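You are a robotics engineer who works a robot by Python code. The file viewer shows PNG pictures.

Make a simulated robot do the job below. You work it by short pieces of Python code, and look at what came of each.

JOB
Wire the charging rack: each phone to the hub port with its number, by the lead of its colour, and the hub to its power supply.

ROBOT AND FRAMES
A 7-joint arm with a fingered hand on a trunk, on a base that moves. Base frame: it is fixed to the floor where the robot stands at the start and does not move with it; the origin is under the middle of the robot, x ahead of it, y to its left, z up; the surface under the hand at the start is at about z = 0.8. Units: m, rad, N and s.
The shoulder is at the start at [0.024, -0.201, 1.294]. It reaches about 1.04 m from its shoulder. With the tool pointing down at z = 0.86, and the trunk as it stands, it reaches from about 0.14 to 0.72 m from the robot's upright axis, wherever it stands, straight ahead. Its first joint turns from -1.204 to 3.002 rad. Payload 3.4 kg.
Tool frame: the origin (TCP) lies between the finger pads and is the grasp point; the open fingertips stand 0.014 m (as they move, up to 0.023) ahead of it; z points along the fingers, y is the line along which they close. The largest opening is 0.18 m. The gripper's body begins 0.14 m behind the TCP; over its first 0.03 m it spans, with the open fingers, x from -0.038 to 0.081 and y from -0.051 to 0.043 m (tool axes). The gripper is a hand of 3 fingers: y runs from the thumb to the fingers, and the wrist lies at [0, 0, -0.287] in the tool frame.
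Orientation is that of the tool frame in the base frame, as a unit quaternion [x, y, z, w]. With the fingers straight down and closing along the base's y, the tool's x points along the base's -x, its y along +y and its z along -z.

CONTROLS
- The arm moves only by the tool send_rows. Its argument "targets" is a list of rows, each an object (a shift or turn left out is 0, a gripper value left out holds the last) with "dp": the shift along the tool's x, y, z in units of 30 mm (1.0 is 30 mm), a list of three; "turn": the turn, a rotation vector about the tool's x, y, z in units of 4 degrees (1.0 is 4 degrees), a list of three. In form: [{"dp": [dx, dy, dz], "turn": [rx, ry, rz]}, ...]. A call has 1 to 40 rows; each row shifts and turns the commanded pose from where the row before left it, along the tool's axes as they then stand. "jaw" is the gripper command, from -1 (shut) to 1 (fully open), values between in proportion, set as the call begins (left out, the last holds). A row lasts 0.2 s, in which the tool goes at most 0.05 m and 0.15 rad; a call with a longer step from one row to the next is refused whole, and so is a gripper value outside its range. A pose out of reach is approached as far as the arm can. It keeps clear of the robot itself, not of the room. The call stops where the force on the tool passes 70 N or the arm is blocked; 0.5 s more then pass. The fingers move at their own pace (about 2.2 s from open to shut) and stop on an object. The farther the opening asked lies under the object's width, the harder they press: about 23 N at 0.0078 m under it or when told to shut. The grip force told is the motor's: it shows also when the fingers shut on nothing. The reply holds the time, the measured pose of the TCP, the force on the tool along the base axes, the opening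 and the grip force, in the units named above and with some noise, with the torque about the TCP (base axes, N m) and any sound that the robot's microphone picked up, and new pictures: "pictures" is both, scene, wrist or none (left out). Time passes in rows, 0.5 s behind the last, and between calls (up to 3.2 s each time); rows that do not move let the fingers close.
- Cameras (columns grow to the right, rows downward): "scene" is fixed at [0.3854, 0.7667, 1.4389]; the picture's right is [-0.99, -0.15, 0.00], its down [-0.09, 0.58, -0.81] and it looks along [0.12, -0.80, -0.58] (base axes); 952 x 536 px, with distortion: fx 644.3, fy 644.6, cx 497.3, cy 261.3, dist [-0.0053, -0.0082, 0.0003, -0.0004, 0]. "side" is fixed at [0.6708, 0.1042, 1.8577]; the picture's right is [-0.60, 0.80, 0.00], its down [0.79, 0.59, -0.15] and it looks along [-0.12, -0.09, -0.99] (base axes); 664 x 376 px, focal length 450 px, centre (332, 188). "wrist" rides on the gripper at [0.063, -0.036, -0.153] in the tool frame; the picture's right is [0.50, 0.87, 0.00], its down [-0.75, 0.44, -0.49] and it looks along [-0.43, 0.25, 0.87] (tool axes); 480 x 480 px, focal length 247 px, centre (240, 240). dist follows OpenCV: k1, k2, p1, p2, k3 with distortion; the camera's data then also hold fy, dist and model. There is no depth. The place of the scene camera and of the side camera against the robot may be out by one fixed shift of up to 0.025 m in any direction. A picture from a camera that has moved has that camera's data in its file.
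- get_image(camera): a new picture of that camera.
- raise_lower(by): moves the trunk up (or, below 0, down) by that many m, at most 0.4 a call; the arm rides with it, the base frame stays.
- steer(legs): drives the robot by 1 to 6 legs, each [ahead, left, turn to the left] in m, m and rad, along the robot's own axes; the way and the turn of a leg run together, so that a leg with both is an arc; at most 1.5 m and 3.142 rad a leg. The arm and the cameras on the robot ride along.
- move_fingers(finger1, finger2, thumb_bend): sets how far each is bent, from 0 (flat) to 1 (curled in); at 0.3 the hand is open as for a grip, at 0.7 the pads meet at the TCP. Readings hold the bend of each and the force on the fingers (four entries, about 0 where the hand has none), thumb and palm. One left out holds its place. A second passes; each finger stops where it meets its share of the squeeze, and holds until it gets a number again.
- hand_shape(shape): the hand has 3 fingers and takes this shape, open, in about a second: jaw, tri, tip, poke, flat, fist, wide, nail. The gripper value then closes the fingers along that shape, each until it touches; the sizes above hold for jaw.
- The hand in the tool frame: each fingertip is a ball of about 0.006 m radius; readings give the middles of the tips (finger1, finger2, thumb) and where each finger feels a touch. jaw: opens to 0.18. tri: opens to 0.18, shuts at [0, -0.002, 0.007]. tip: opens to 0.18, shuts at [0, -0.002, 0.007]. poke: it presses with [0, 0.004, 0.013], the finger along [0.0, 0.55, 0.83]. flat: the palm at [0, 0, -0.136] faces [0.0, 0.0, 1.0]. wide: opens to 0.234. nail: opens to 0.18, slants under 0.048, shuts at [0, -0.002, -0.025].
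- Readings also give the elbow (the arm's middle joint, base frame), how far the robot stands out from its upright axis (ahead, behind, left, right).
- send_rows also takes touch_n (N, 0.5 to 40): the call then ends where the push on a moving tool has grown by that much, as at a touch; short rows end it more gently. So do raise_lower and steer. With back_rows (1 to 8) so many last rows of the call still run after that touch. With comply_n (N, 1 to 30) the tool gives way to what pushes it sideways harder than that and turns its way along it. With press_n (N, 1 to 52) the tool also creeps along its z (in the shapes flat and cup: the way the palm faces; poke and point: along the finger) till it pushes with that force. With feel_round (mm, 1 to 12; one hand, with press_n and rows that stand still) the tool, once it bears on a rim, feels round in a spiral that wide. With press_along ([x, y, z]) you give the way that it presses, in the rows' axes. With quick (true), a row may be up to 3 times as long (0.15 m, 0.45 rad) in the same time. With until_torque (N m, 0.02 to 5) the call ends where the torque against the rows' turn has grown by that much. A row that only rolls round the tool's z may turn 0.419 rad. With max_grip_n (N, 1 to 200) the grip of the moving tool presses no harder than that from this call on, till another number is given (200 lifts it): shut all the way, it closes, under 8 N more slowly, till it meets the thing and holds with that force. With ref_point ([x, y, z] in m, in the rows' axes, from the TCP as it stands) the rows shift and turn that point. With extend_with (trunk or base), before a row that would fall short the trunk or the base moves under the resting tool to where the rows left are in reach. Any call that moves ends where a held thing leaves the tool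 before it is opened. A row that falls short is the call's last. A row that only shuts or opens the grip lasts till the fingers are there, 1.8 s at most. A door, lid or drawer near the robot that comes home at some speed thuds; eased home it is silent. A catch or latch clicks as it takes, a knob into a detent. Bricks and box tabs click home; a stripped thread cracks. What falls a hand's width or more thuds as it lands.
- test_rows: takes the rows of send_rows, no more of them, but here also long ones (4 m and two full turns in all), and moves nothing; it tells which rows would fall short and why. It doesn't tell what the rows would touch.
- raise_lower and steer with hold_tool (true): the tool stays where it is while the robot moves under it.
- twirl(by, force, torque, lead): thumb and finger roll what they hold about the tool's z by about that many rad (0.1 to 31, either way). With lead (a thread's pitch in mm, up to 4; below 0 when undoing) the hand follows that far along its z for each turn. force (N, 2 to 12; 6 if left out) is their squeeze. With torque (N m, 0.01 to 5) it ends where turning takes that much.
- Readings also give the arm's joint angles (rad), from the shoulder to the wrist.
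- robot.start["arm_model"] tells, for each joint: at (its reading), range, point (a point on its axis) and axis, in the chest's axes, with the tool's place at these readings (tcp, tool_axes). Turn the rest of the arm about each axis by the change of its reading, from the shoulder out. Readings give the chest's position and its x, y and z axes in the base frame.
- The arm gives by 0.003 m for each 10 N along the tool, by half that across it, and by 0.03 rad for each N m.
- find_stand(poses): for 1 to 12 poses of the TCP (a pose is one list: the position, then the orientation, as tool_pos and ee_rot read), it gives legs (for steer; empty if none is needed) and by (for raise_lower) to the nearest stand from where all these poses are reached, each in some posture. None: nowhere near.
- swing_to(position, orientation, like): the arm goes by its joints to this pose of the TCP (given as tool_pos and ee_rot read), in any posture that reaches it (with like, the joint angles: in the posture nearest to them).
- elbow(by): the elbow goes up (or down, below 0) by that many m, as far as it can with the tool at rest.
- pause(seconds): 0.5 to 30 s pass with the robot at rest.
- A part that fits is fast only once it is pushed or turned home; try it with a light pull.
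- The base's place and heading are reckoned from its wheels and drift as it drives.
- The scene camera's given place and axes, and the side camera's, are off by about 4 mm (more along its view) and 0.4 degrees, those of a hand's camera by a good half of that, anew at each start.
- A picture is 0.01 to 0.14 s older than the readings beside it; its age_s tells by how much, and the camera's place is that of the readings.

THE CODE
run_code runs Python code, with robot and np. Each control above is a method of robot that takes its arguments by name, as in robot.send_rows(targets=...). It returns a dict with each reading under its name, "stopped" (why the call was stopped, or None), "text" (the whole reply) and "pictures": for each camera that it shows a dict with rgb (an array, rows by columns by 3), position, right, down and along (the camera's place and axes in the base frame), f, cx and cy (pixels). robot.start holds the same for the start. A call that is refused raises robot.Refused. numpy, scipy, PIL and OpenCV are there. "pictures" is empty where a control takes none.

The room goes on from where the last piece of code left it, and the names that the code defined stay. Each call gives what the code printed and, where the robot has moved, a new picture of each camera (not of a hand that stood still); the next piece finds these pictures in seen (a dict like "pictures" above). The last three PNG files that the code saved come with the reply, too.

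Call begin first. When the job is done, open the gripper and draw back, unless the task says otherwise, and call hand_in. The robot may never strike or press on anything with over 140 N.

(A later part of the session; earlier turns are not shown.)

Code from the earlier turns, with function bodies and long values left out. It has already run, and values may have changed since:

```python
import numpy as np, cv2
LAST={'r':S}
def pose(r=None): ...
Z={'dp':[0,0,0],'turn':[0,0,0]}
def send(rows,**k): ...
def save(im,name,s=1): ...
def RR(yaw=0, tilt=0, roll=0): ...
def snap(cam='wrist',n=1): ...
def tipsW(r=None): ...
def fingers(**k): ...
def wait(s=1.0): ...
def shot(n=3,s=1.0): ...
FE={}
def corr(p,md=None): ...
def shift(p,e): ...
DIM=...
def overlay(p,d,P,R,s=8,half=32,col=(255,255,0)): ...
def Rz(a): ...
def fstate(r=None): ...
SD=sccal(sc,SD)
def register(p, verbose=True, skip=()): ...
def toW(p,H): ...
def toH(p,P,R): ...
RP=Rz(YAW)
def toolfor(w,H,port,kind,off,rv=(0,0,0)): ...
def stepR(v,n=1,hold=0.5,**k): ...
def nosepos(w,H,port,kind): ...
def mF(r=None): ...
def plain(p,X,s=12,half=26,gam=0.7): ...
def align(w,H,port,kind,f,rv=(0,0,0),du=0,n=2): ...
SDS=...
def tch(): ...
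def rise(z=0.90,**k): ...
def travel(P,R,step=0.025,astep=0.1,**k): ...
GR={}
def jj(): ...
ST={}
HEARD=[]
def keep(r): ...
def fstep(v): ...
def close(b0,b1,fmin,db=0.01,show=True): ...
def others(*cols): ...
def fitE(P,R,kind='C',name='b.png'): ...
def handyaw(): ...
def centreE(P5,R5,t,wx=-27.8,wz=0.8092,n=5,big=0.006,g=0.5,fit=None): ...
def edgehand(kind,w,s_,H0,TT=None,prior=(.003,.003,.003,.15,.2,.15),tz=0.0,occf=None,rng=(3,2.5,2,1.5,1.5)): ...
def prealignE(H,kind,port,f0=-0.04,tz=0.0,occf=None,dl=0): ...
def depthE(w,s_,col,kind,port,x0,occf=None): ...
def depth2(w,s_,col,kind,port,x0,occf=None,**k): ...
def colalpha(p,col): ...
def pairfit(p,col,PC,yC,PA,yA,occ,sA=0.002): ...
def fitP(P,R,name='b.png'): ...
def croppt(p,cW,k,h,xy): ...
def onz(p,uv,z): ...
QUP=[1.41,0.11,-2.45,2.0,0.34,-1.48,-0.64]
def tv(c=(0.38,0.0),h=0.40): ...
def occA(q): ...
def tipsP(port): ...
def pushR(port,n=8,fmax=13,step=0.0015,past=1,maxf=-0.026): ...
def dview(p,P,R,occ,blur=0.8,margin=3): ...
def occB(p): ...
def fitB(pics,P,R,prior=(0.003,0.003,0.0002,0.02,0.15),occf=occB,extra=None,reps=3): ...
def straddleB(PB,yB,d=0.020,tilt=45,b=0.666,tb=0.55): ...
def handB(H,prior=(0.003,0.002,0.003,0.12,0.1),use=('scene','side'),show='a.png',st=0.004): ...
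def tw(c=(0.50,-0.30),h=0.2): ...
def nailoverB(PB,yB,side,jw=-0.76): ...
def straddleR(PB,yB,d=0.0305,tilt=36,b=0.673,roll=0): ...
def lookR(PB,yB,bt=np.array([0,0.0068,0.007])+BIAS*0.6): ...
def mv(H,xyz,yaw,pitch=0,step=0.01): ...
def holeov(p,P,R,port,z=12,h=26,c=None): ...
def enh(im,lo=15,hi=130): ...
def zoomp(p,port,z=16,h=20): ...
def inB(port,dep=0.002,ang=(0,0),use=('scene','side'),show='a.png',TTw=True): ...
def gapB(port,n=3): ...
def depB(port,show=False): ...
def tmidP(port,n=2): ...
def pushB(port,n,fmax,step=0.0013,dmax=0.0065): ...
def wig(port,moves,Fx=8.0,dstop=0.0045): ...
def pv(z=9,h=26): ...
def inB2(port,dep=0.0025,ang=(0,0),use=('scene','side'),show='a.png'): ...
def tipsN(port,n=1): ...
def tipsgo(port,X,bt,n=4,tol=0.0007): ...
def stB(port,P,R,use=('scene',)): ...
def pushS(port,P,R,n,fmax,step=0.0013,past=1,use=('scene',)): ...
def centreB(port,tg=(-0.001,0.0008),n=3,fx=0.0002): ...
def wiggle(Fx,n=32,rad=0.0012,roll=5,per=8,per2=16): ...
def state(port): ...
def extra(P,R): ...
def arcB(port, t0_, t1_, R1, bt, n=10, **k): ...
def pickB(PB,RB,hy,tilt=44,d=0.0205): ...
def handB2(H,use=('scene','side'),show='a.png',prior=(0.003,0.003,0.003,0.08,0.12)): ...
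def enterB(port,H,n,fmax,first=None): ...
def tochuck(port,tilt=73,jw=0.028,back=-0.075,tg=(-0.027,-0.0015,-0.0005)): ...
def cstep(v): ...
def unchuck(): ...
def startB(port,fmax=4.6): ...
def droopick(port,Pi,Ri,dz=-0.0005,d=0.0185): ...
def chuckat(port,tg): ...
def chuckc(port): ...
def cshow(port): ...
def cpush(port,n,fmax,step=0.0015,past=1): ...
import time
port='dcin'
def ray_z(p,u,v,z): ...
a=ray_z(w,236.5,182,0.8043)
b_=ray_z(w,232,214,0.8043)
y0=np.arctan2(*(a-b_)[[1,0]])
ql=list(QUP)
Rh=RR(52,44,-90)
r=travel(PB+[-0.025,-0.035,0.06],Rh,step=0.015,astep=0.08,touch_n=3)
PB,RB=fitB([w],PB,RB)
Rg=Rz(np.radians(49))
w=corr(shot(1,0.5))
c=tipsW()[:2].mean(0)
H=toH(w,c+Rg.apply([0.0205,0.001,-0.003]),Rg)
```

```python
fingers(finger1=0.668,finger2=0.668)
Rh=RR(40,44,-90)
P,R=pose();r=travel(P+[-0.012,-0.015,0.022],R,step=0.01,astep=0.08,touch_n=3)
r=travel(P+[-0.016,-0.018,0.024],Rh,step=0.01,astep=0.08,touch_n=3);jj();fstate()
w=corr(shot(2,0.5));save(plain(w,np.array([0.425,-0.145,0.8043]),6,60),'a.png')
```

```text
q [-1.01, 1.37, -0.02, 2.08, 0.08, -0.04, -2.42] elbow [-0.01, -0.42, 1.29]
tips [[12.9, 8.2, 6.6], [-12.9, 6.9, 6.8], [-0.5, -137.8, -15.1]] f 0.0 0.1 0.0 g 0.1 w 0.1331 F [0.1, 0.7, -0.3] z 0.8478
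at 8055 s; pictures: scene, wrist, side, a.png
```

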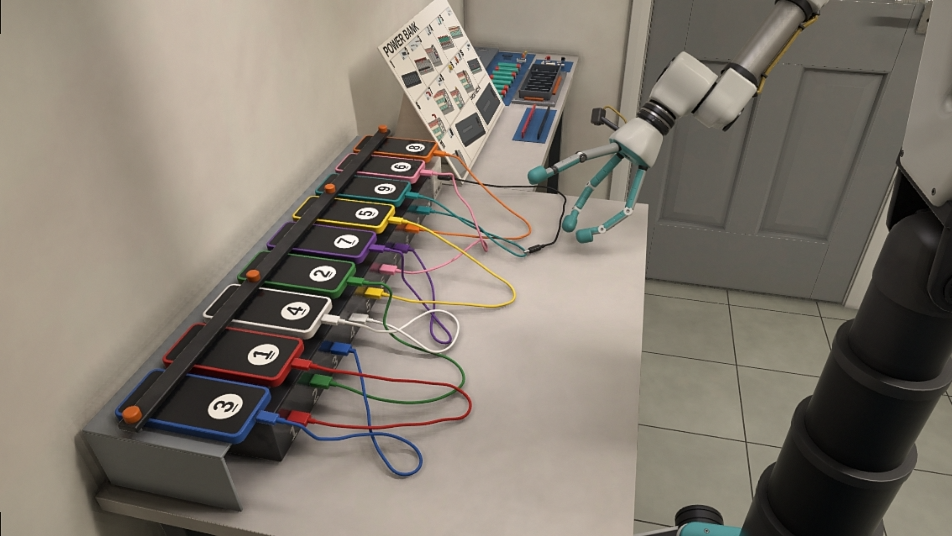

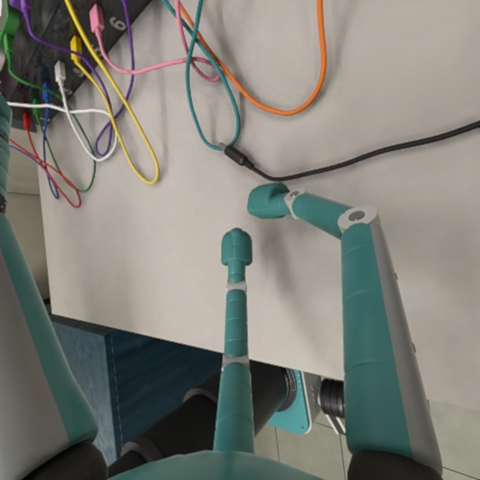

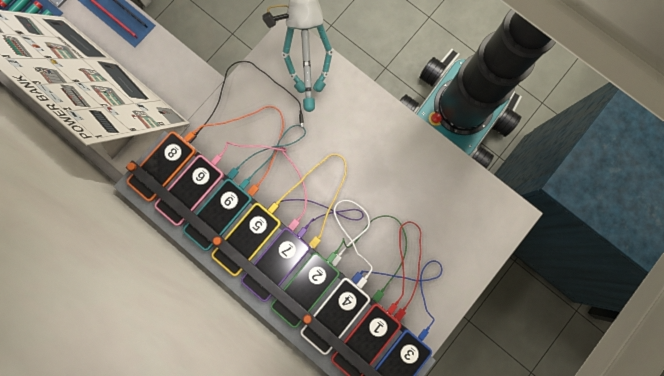

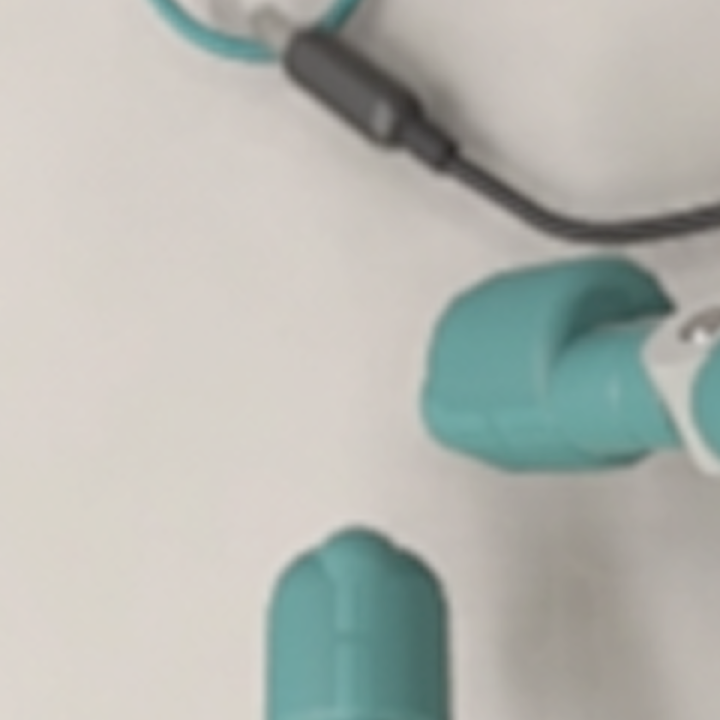

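```python
a=ray_z(w,227.5,150.5,0.8055);b_=ray_z(w,245,162,0.8043);y0=np.arctan2(*(a-b_)[[1,0]]);print(a,np.degrees(y0))
PB,RB=fitB([w],a,Rz(y0),prior=(0.003,0.003,0.001,0.08,0.15))
save(overlay(w,DIM['B'],PB,RB,10,32),'a.png')
yB=RB.as_euler('ZYX',degrees=True)[0]
if abs(yB-35)<20:
    w=pickB(PB,RB,yB,d=0.0195);jj();fstate()
```

```text
[ 0.471  -0.1441  0.8055] 44.35796681959886
B [ 0.4738 -0.1441  0.8062] yaw,pitch [ 40.5 -12.8] +- [0.86 0.25 0.94] [3.2 0.8] rms 6.3
mid [-17.4   0.3   4. ]
0.678 [[11.4, 6.4, 7.4], [-11.0, 5.8, 7.4]] [0.0, 0.1] [0.67, 0.67] [0.8088 0.8091]
True [0.8092 0.8081] [1.7, 2.1]
0.686 [[9.9, 7.6, 7.3], [-10.8, 8.1, 6.3]] [0.7, 2.0] [0.68, 0.67] [0.8059 0.8061]
0.691 [[9.0, 11.2, 6.0], [-8.0, 11.2, 6.0]] [7.0, 7.1] [0.67, 0.67] [0.8079 0.8077]
q [-0.13, 1.35, -0.83, 1.96, 0.24, -0.09, -2.52] elbow [0.06, -0.42, 1.25]
tips [[9.2, 11.1, 5.7], [-8.0, 11.2, 6.0], [-0.5, -137.8, -15.1]] f 7.0 7.1 0.1 g 7.2 w 0.1362 F [1.15, 1.36, 5.43] z 0.8199
at 8071 s; pictures: scene, wrist, side, a.png, b.png
```

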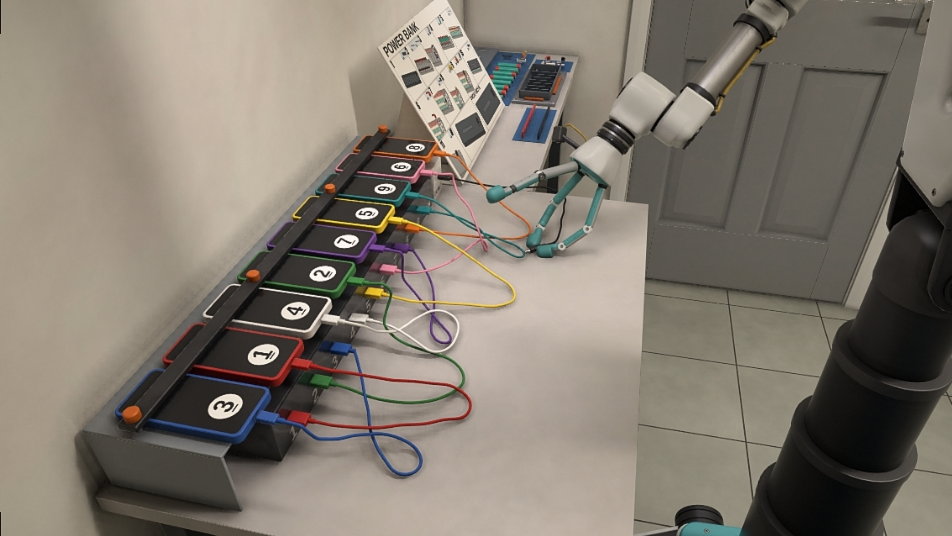

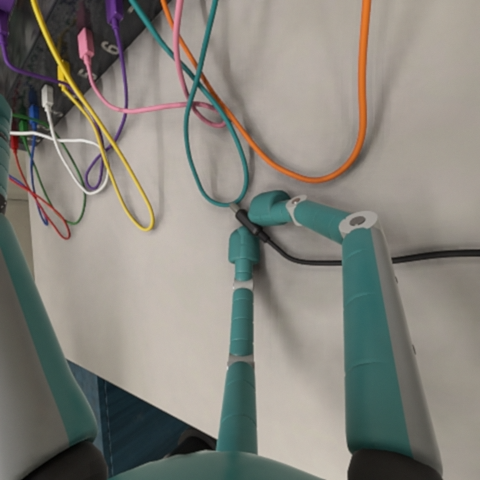

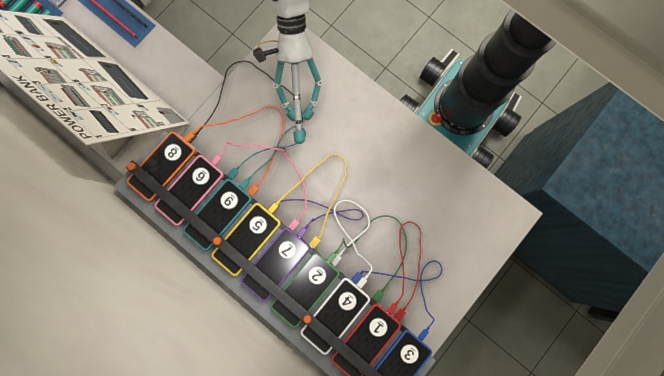

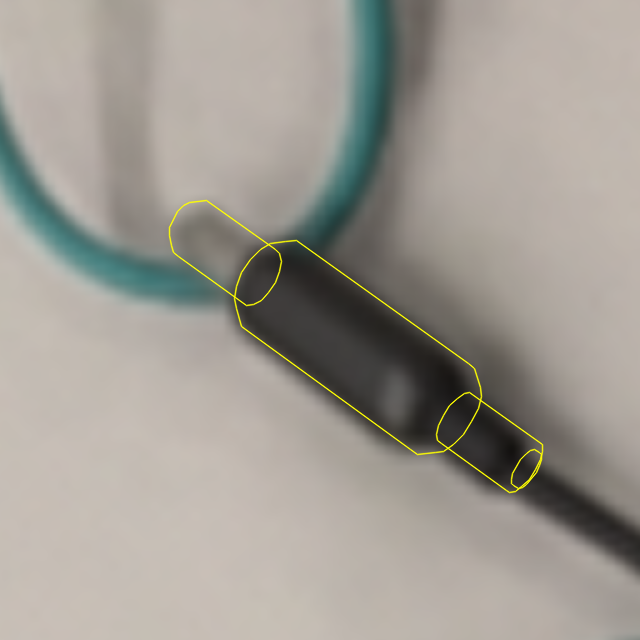

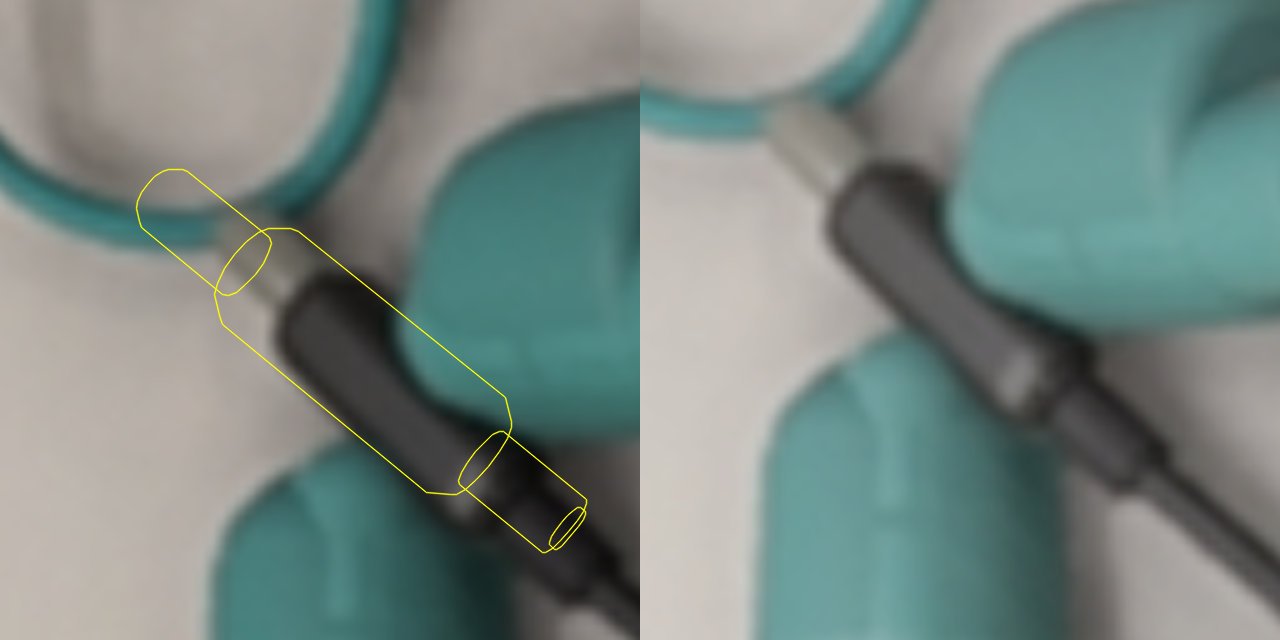

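```python
stepR([0,0,0.002],hold=0);fstate()
Rg=Rz(np.radians(38))
w=corr(shot(1,0.5));c=tipsW()[:2].mean(0);H=toH(w,c+Rg.apply([0.016,0.001,-0.003]),Rg)
try:
    mv(H,[0.452,-0.16,0.8075],30,step=0.005);fstate()
    mv(H,[0.445,-0.17,0.8085],5,step=0.005);fstate();jj()
    H,w=handB2(H)
except Exception as e: print('ERR',e)
```

```text
tips [[10.8, 11.6, 6.9], [-7.9, 12.9, 6.2], [-0.5, -137.8, -15.1]] f 6.3 6.3 0.1 g 6.2 w 0.1374 F [1.6, 0.5, 4.3] z 0.8202
at [0.452, -0.16, 0.8075] F [-0.3, 0.9, 1.9] ff [4.6, 4.8]
tips [[9.2, 15.5, 6.2], [-9.5, 15.3, 6.8], [-0.5, -137.8, -15.1]] f 4.6 4.8 0.0 g 4.7 w 0.1401 F [-0.3, 0.9, 1.9] z 0.8232
at [0.445, -0.17, 0.8085] F [0.0, -0.1, 0.1] ff [3.3, 3.4]
tips [[8.8, 13.1, 6.9], [-10.2, 13.0, 7.6], [-0.5, -137.8, -15.1]] f 3.3 3.4 0.1 g 3.5 w 0.1375 F [0.0, -0.1, 0.1] z 0.824
q [-0.64, 0.88, -0.26, 2.15, -0.15, -0.62, -2.24] elbow [-0.08, -0.34, 1.14]
no rack features
ERR index -1 is out of bounds for axis 0 with size 0
at 8079 s; pictures: scene, wrist, side
```

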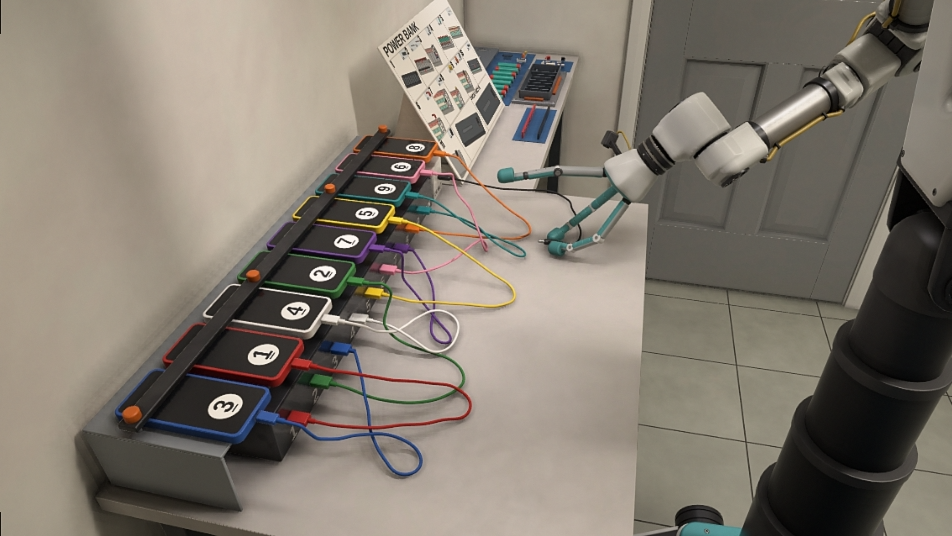

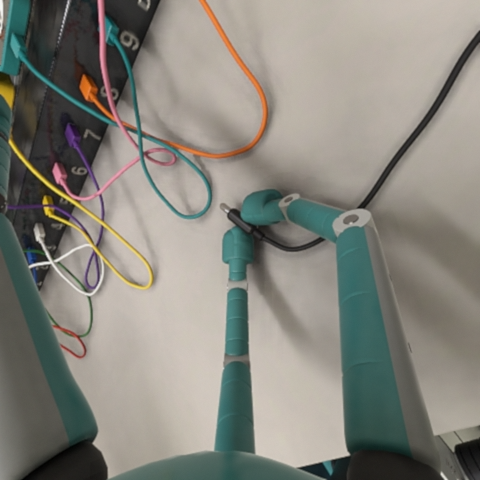

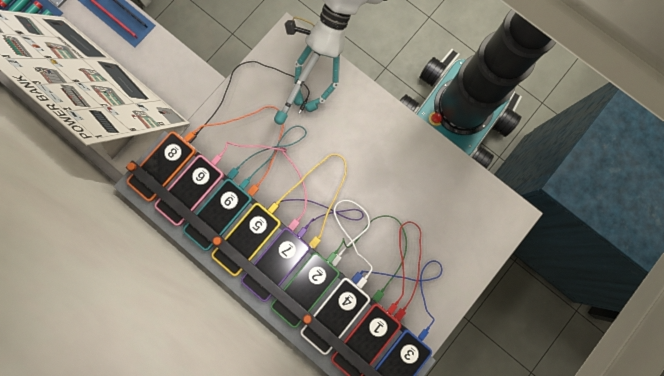

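```python
import traceback
r=keep(robot.elbow(by=0.15));jj();fstate()
w=corr(shot(2,0.5));c=tipsW()[:2].mean(0);print(c,tch())
P_,R_=toW(w,H);print(P_,R_.as_euler('ZYX',degrees=True))
s_=shift(snap('scene',2),SD);sd=shift(snap('side',2),SDS)
save(np.hstack([overlay(w,DIM['B'],P_,R_,10,32),overlay(s_,DIM['B'],P_,R_,20,16),overlay(sd,DIM['B'],P_,R_,20,16)]),'b.png')
try: H,w=handB2(H,prior=(0.003,0.003,0.003,0.15,0.15))
except Exception as e: traceback.print_exc()
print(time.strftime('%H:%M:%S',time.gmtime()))
```

```text
q [0.64, 1.39, -1.85, 2.06, -0.66, -0.72, -1.12] elbow [0.1, -0.42, 1.27]
tips [[8.0, 1.9, 7.2], [-8.5, 3.7, 7.4], [-0.5, -137.8, -15.1]] f 4.4 4.3 0.0 g 4.0 w 0.1276 F [0.4, 0.2, -0.4] z 0.8239
   touch [[3.8, 3.0, 8.1], [-6.2, 2.7, 8.3]] below centre [ 1.4 -0.1] tip z [0.8175 0.8159]
[ 0.4373 -0.1684  0.8167] None
[ 0.4458 -0.169   0.8066] [ 4.9753 -0.0601 -0.2022]
no rack features
Traceback (most recent call last):
  File "code827", line 7, in <module>
    try: H,w=handB2(H,prior=(0.003,0.003,0.003,0.15,0.15))
             ~~~~~~^^^^^^^^^^^^^^^^^^^^^^^^^^^^^^^^^^^^^^^
  File "code794", line 9, in handB2
    P,R=fitB([w]+[V[k] for k in use],P,R,prior=prior,extra=extra,reps=4)
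        ~~~~^^^^^^^^^^^^^^^^^^^^^^^^^^^^^^^^^^^^^^^^^^^^^^^^^^^^^^^^^^^^
  File "code706", line 17, in fitB
    V=[dview(p,*pose_(x),occf(p),blur=0.8 if i==0 else 0.65,margin=(5-rep if i==0 else 2)) for i,p in enumerate(pics) if i==0 or rep]
       ~~~~~^^^^^^^^^^^^^^^^^^^^^^^^^^^^^^^^^^^^^^^^^^^^^^^^^^^^^^^^^^^^^^^^^^^^^^^^^^^^^^
  File "code706", line 7, in dview
    L=p['rgb'][y0:y1,x0:x1].astype(float).mean(2);Lb=np.percentile(L[m&(m0>0)],25);Lg=np.percentile(L[m&(m0==0)],55)
                                                     ~~~~~~~~~~~~~^^^^^^^^^^^^^^^^
IndexError: index -1 is out of bounds for axis 0 with size 0
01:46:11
at 8085 s; pictures: scene, wrist, side, b.png
```

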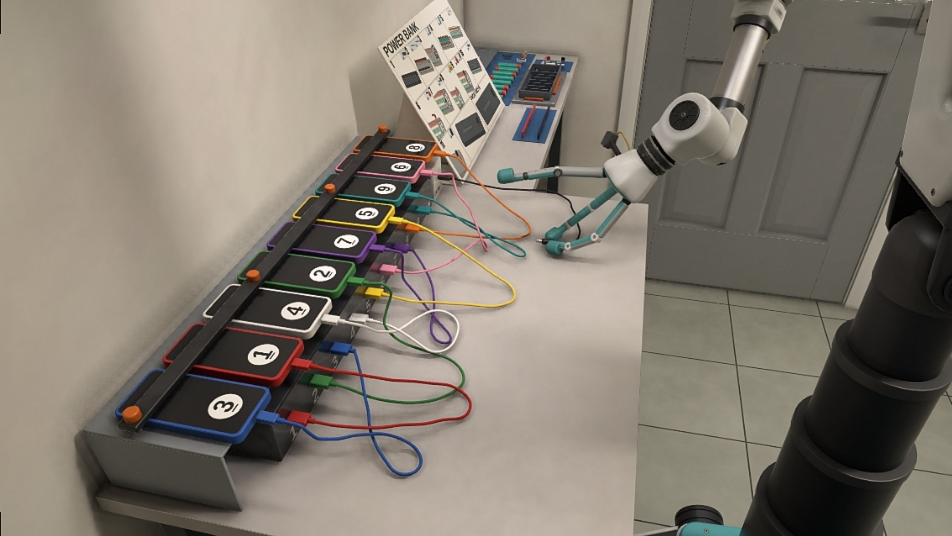

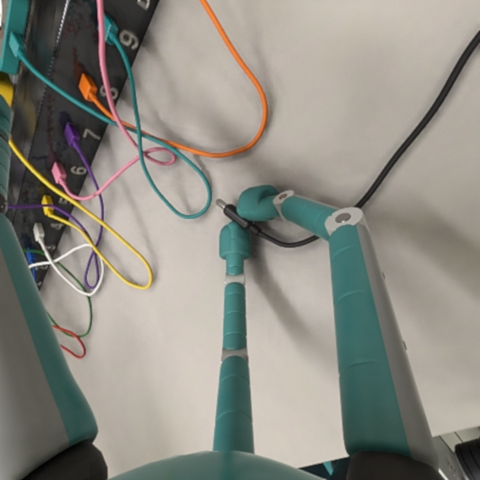

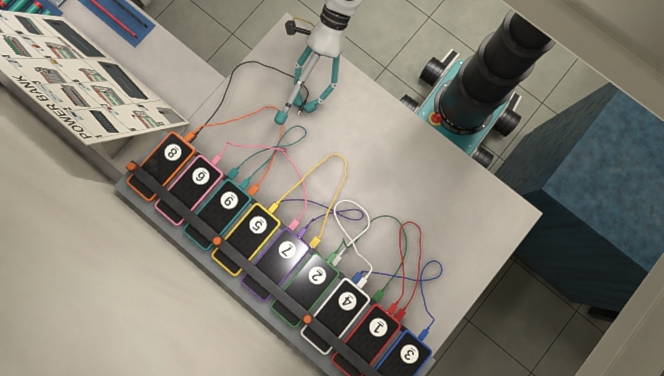

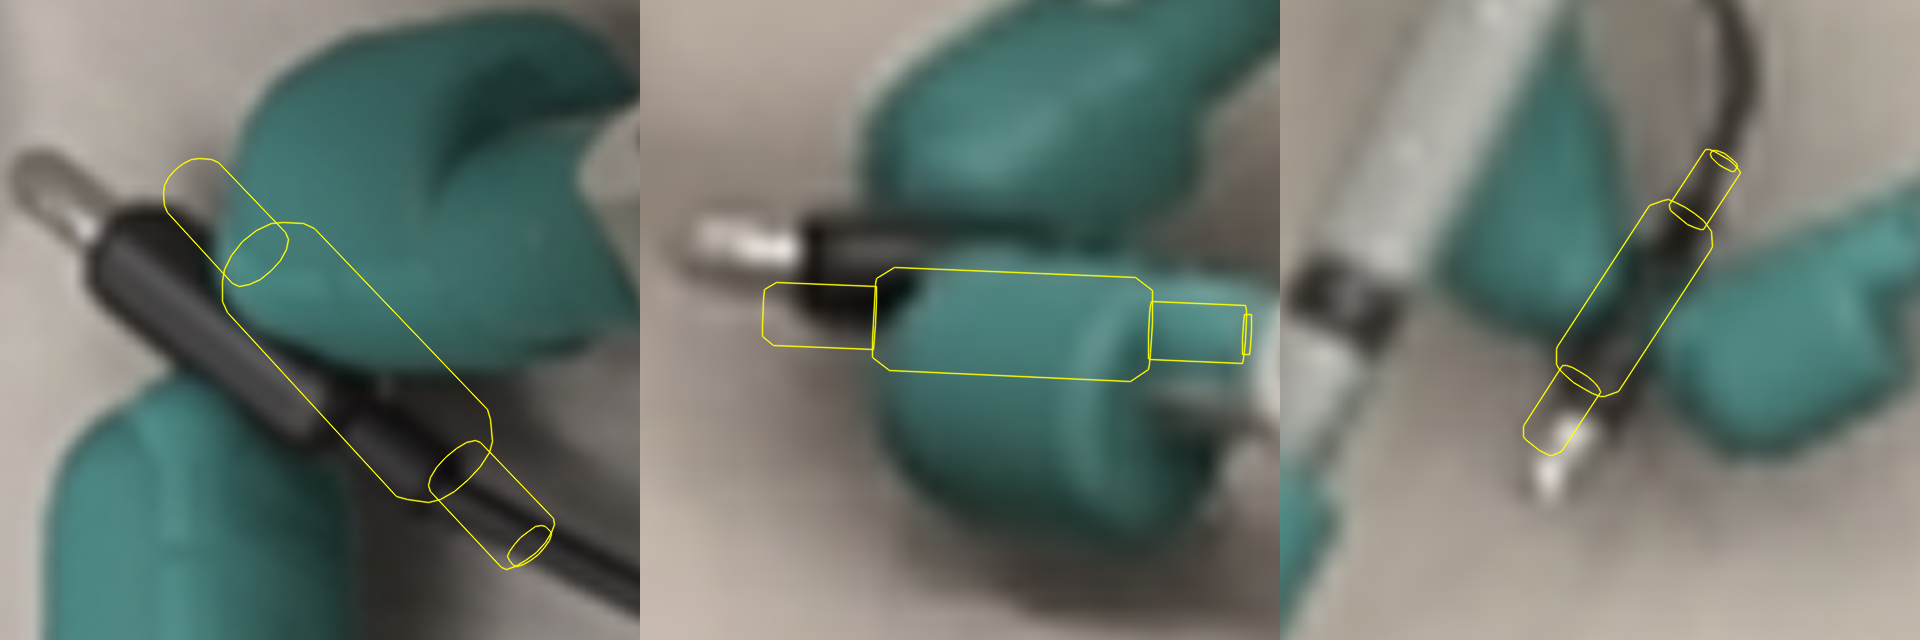

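```python
Rg=Rz(np.radians(10));H=toH(w,c+Rg.apply([0.0145,0.001,-0.003]),Rg)
H,w=handB2(H,prior=(0.003,0.003,0.003,0.12,0.15),show='b.png')
mv(H,[0.45,-0.19,0.85],3,step=0.008)
mv(H,[0.51,-0.245,0.875],-3,step=0.01)
fstate();jj()
```

```text
no rack features
B [ 0.4521 -0.1638  0.8132] yaw,pitch [14.1 -2.1] +- [0.34 0.28 0.46] [3.  1.3] rms 8.0
touch [[-15.3, -5.4, 4.0], [-14.3, 4.9, 3.8]] ff [4.3, 4.4]
at [0.45, -0.19, 0.85] F [-0.2, 0.4, -0.4] ff [4.4, 4.3]
at [0.51, -0.245, 0.875] F [0.2, 0.1, -0.1] ff [4.4, 4.4]
tips [[8.0, 1.9, 7.2], [-8.5, 3.7, 7.4], [-0.5, -137.8, -15.1]] f 4.4 4.4 0.0 g 4.4 w 0.1276 F [0.2, 0.1, -0.1] z 0.8862
q [0.78, 1.44, -1.78, 2.14, -0.22, -0.85, -1.27] elbow [0.1, -0.42, 1.31]
at 8091 s; pictures: scene, wrist, side, b.png
```

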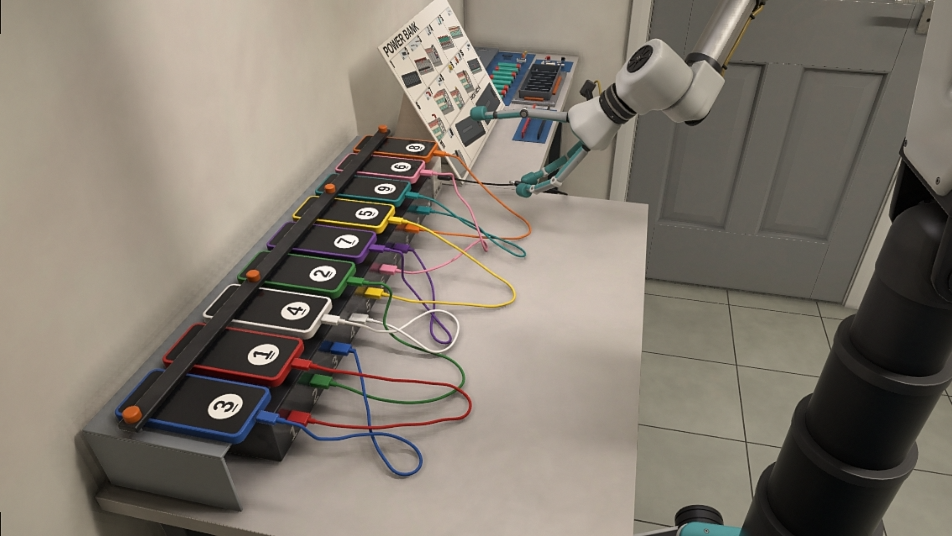

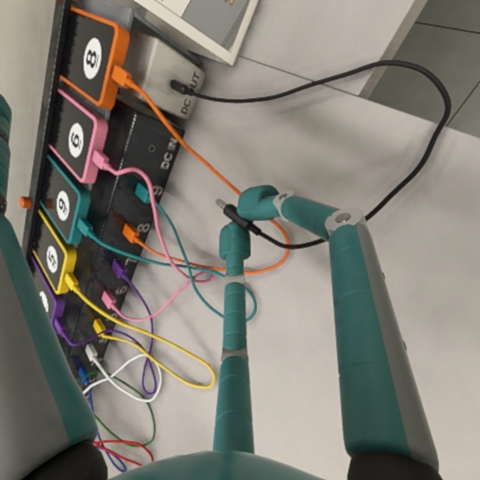

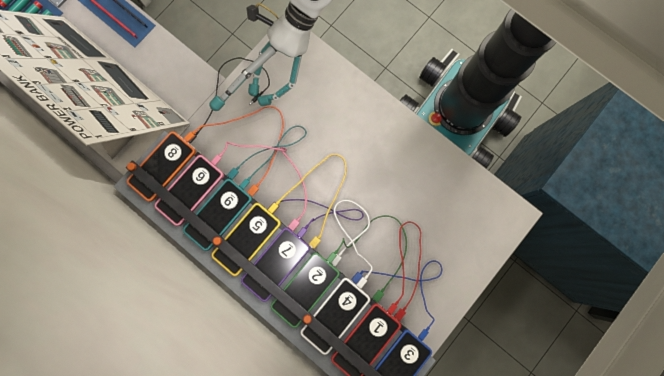

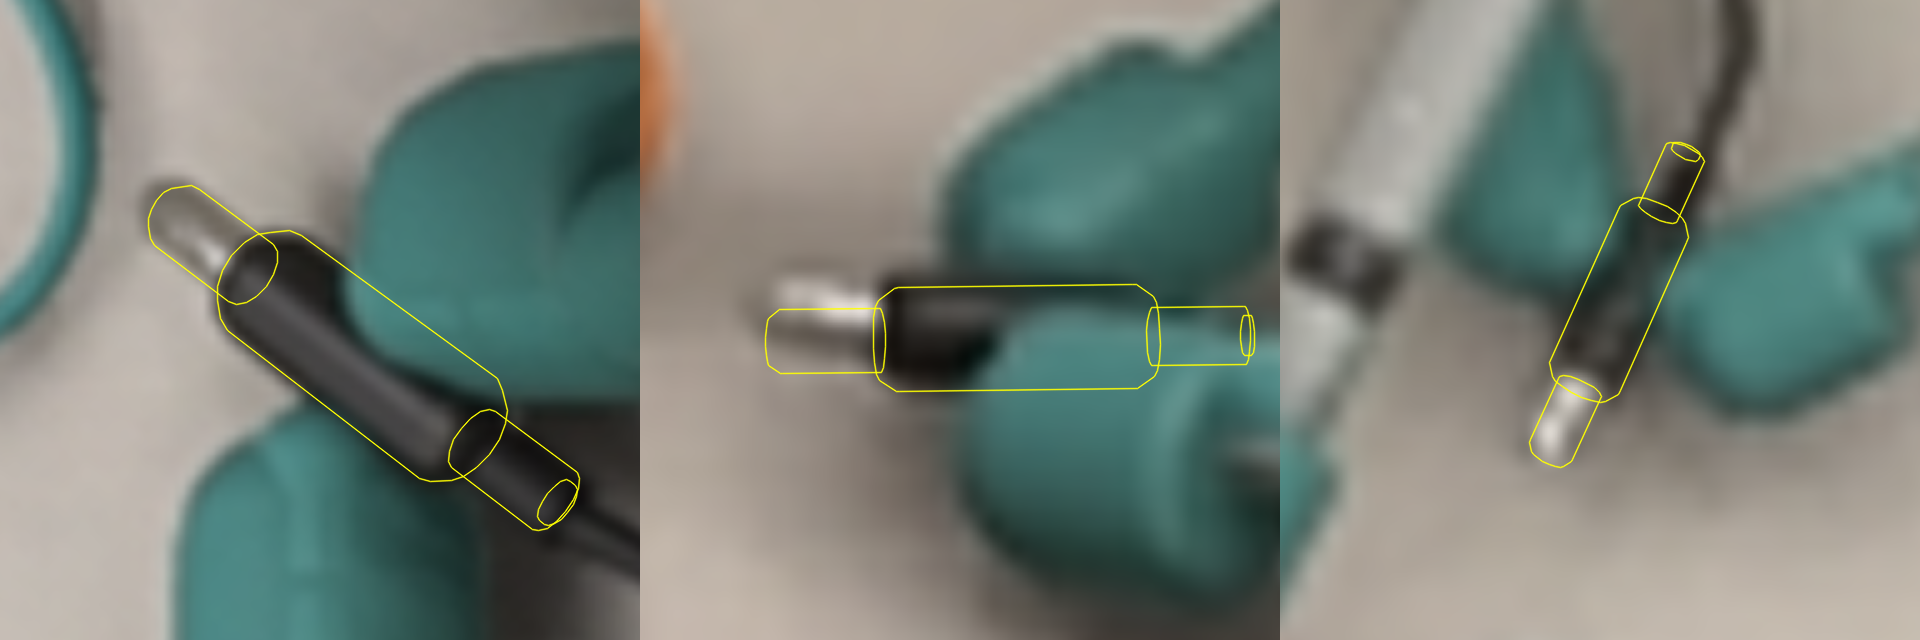

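```python
mv(H,[0.575,-0.240,0.868],-3,step=0.01)
mv(H,[0.625,-0.240,0.845],-3,step=0.008)
fstate();jj()
H,w=handB2(H,show='b.png')
```

```text
at [0.575, -0.24, 0.868] F [-0.7, 0.0, -0.9] ff [4.4, 4.4]
at [0.625, -0.24, 0.845] F [-0.6, 0.1, 0.2] ff [4.4, 4.4]
tips [[8.0, 1.9, 7.2], [-8.5, 3.7, 7.4], [-0.5, -137.8, -15.1]] f 4.4 4.4 0.1 g 4.0 w 0.1276 F [-0.6, 0.1, 0.2] z 0.8546
q [0.86, 1.21, -1.71, 1.86, 0.0, -0.77, -1.41] elbow [0.17, -0.39, 1.26]
B [ 0.6238 -0.2402  0.8453] yaw,pitch [-3.3 -0.7] +- [0.34 0.23 0.59] [1.6 0.7] rms 5.5
touch [[-15.9, -6.3, 1.8], [-15.4, 3.3, 0.9]] ff [4.5, 4.4]
at 8097 s; pictures: scene, wrist, side, b.png
```

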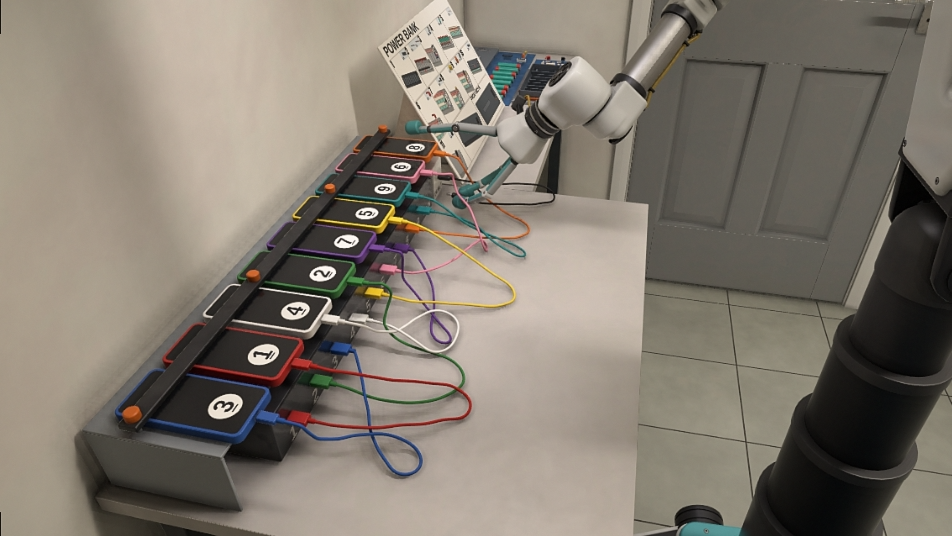

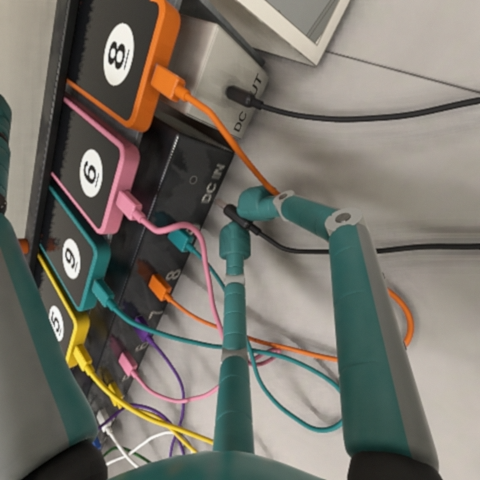

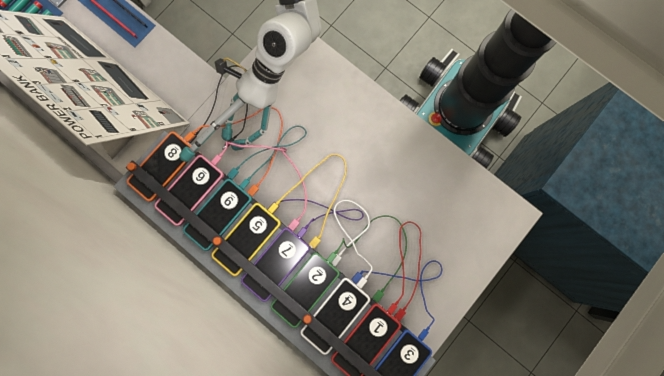

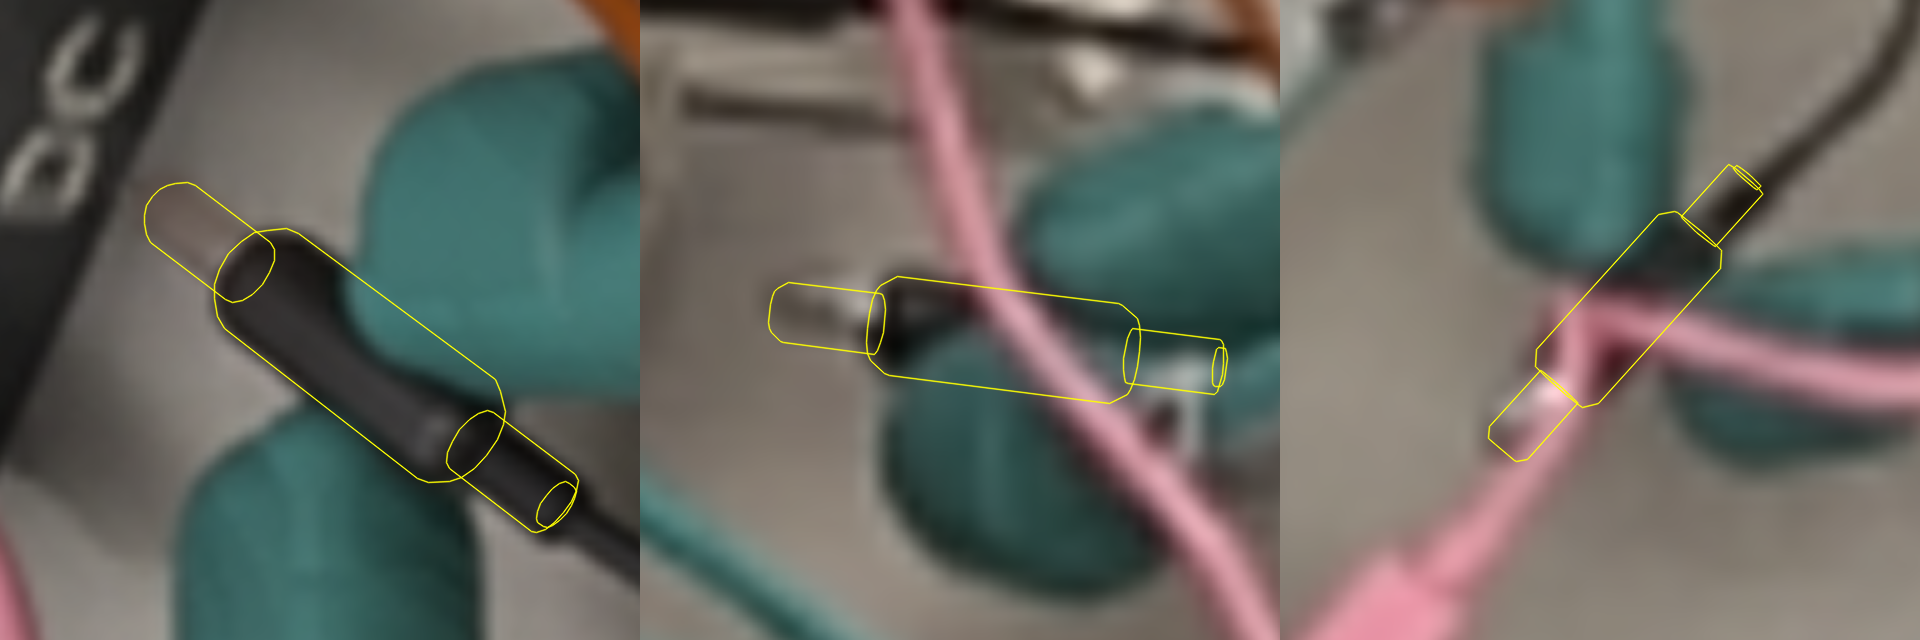

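```python
r=travel(*toolfor(w,H,port,'B',[-0.008,0,0]),step=0.006,astep=0.05,touch_n=3)
w=align(w,H,port,'B',-0.003,n=2)
try:
    P_,R_=toW(w,H);save(enh(overlay(w,DIM['B'],P_,R_,12,26),10,170),'b.png')
except Exception as e: print(e)
ST['F0']=mF(wait(0.7));ST['n0']=len(HEARD)
enterB(port,H,6,4.0,first=2.0)
```

```text
aligned [-3.62 -0.31 -0.31]
  F [0.4 0.2 0.5] [4.4, 4.5]
    [-1.6  -1.08 -0.06] depth -2.3
  F [ 0.1  0.6 -0.2] [4.2, 4.5]
    [-0.46 -0.19 -0.05] depth 7.9
  F [-1.   0.5  0.1] [4.3, 4.5]
    [ 0.33 -0.22  0.03] depth 8.1
  F [-2.2  0.5  0.4] [4.7, 4.7]
    [ 1.97  0.12 -0.15] depth -0.9
tips [[7.6, 3.4, 7.3], [-8.5, 3.7, 7.4], [-0.5, -137.8, -15.1]] f 4.7 4.8 0.0 g 4.5 w 0.128 F [-3.08, 0.21, 0.35] z 0.848
at 8110 s; pictures: scene, wrist, side, b.png, a.png
```

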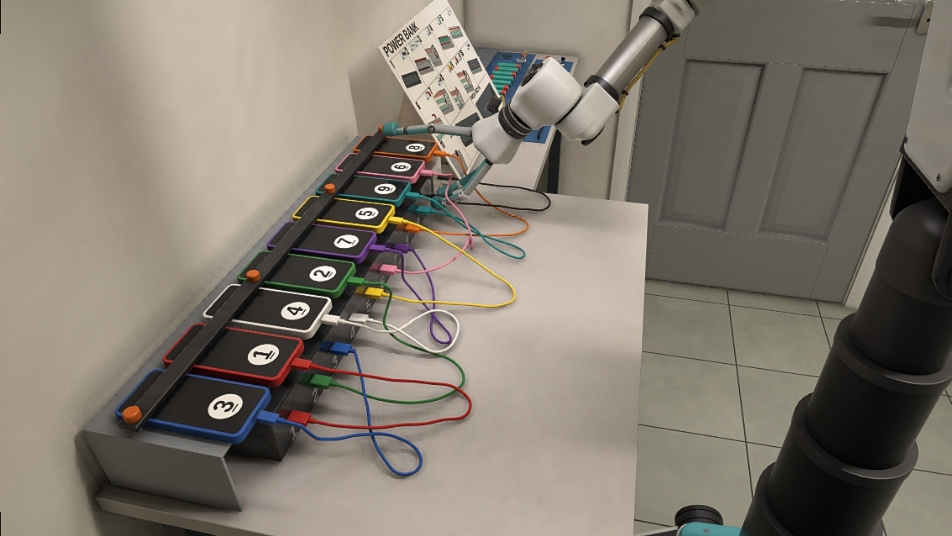

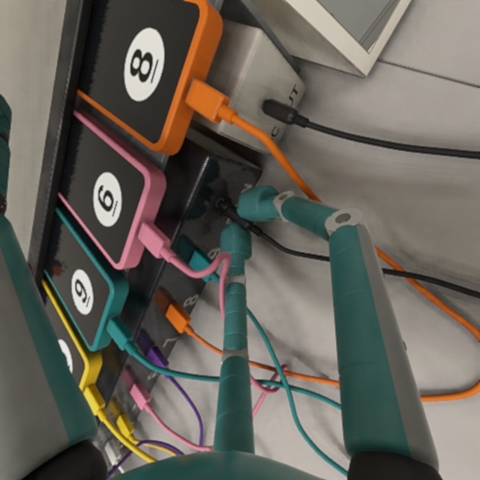

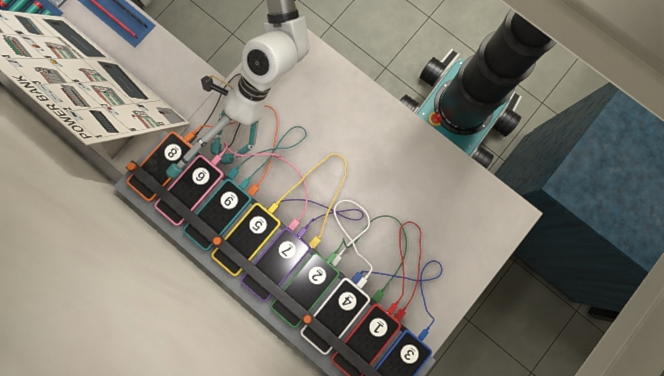

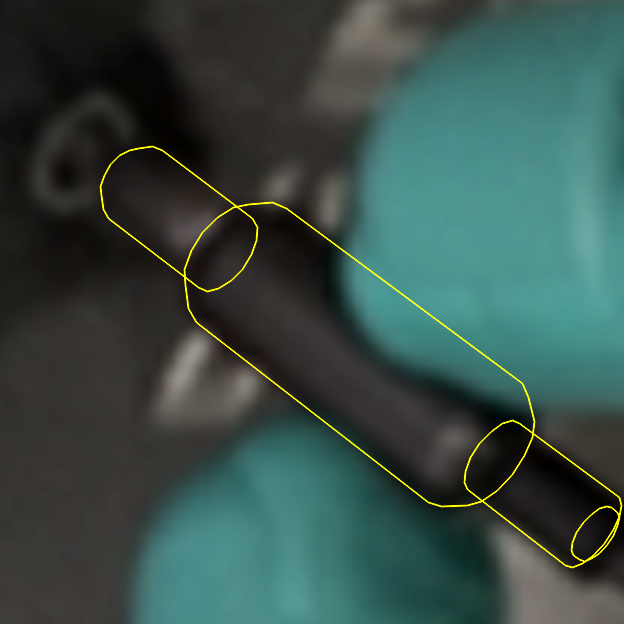

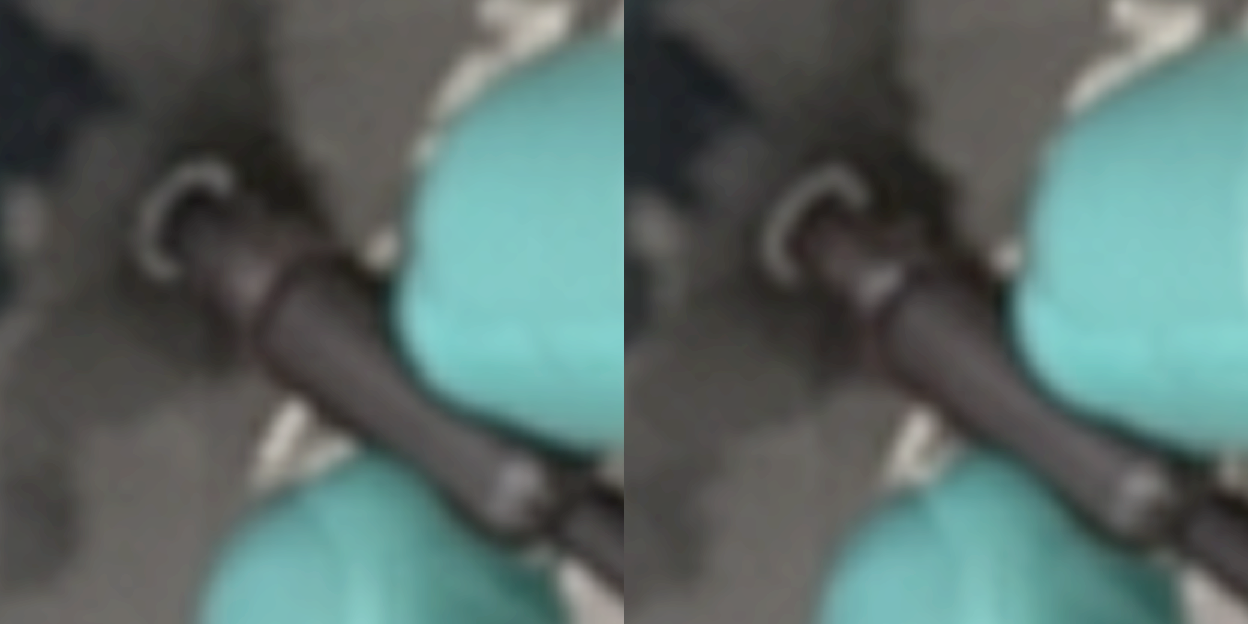

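```python
ims=[]
for i in range(4):
    F=fstep(np.array([0.0011,0,0.0002]))
    w=register(corr(shot(2,0.5)),False);ims.append(enh(plain(w,FE[port]+RP.apply([-0.006,0,0]),16,18),10,150));print(nosepos(w,H,port,'B')*1e3)
    if F[0]<-4.9 or min(LAST['r']['finger forces'][:2])<2: break
fstate()
save(np.hstack(ims[-3:]),'a.png')
Pd=FE[port]+RP.apply([-0.0079,0,0]);save(enh(overlay(w,DIM['B'],Pd,RP,16,22),10,150),'b.png')
```

```text
F [-2.4  0.7 -0.4] [4.8, 4.9]
[ 2.4522 -0.2184  0.4366]
  F [-3.1  0.6  0. ] [4.8, 4.9]
[ 3.2169 -0.4387  0.6247]
  F [-3.3  0.6  0.1] [4.8, 5.1]
[ 3.3762 -0.9473  0.7758]
  F [-4.2  0.5 -0.1] [5.0, 5.1]
[ 4.9504 -0.108   0.5869]
tips [[9.5, 3.1, 7.5], [-8.7, 6.7, 8.4], [-0.5, -137.8, -15.1]] f 5.1 5.0 0.1 g 4.9 w 0.1287 F [-4.86, 0.68, -0.1] z 0.8494
at 8117 s; pictures: scene, wrist, side, a.png, b.png
```

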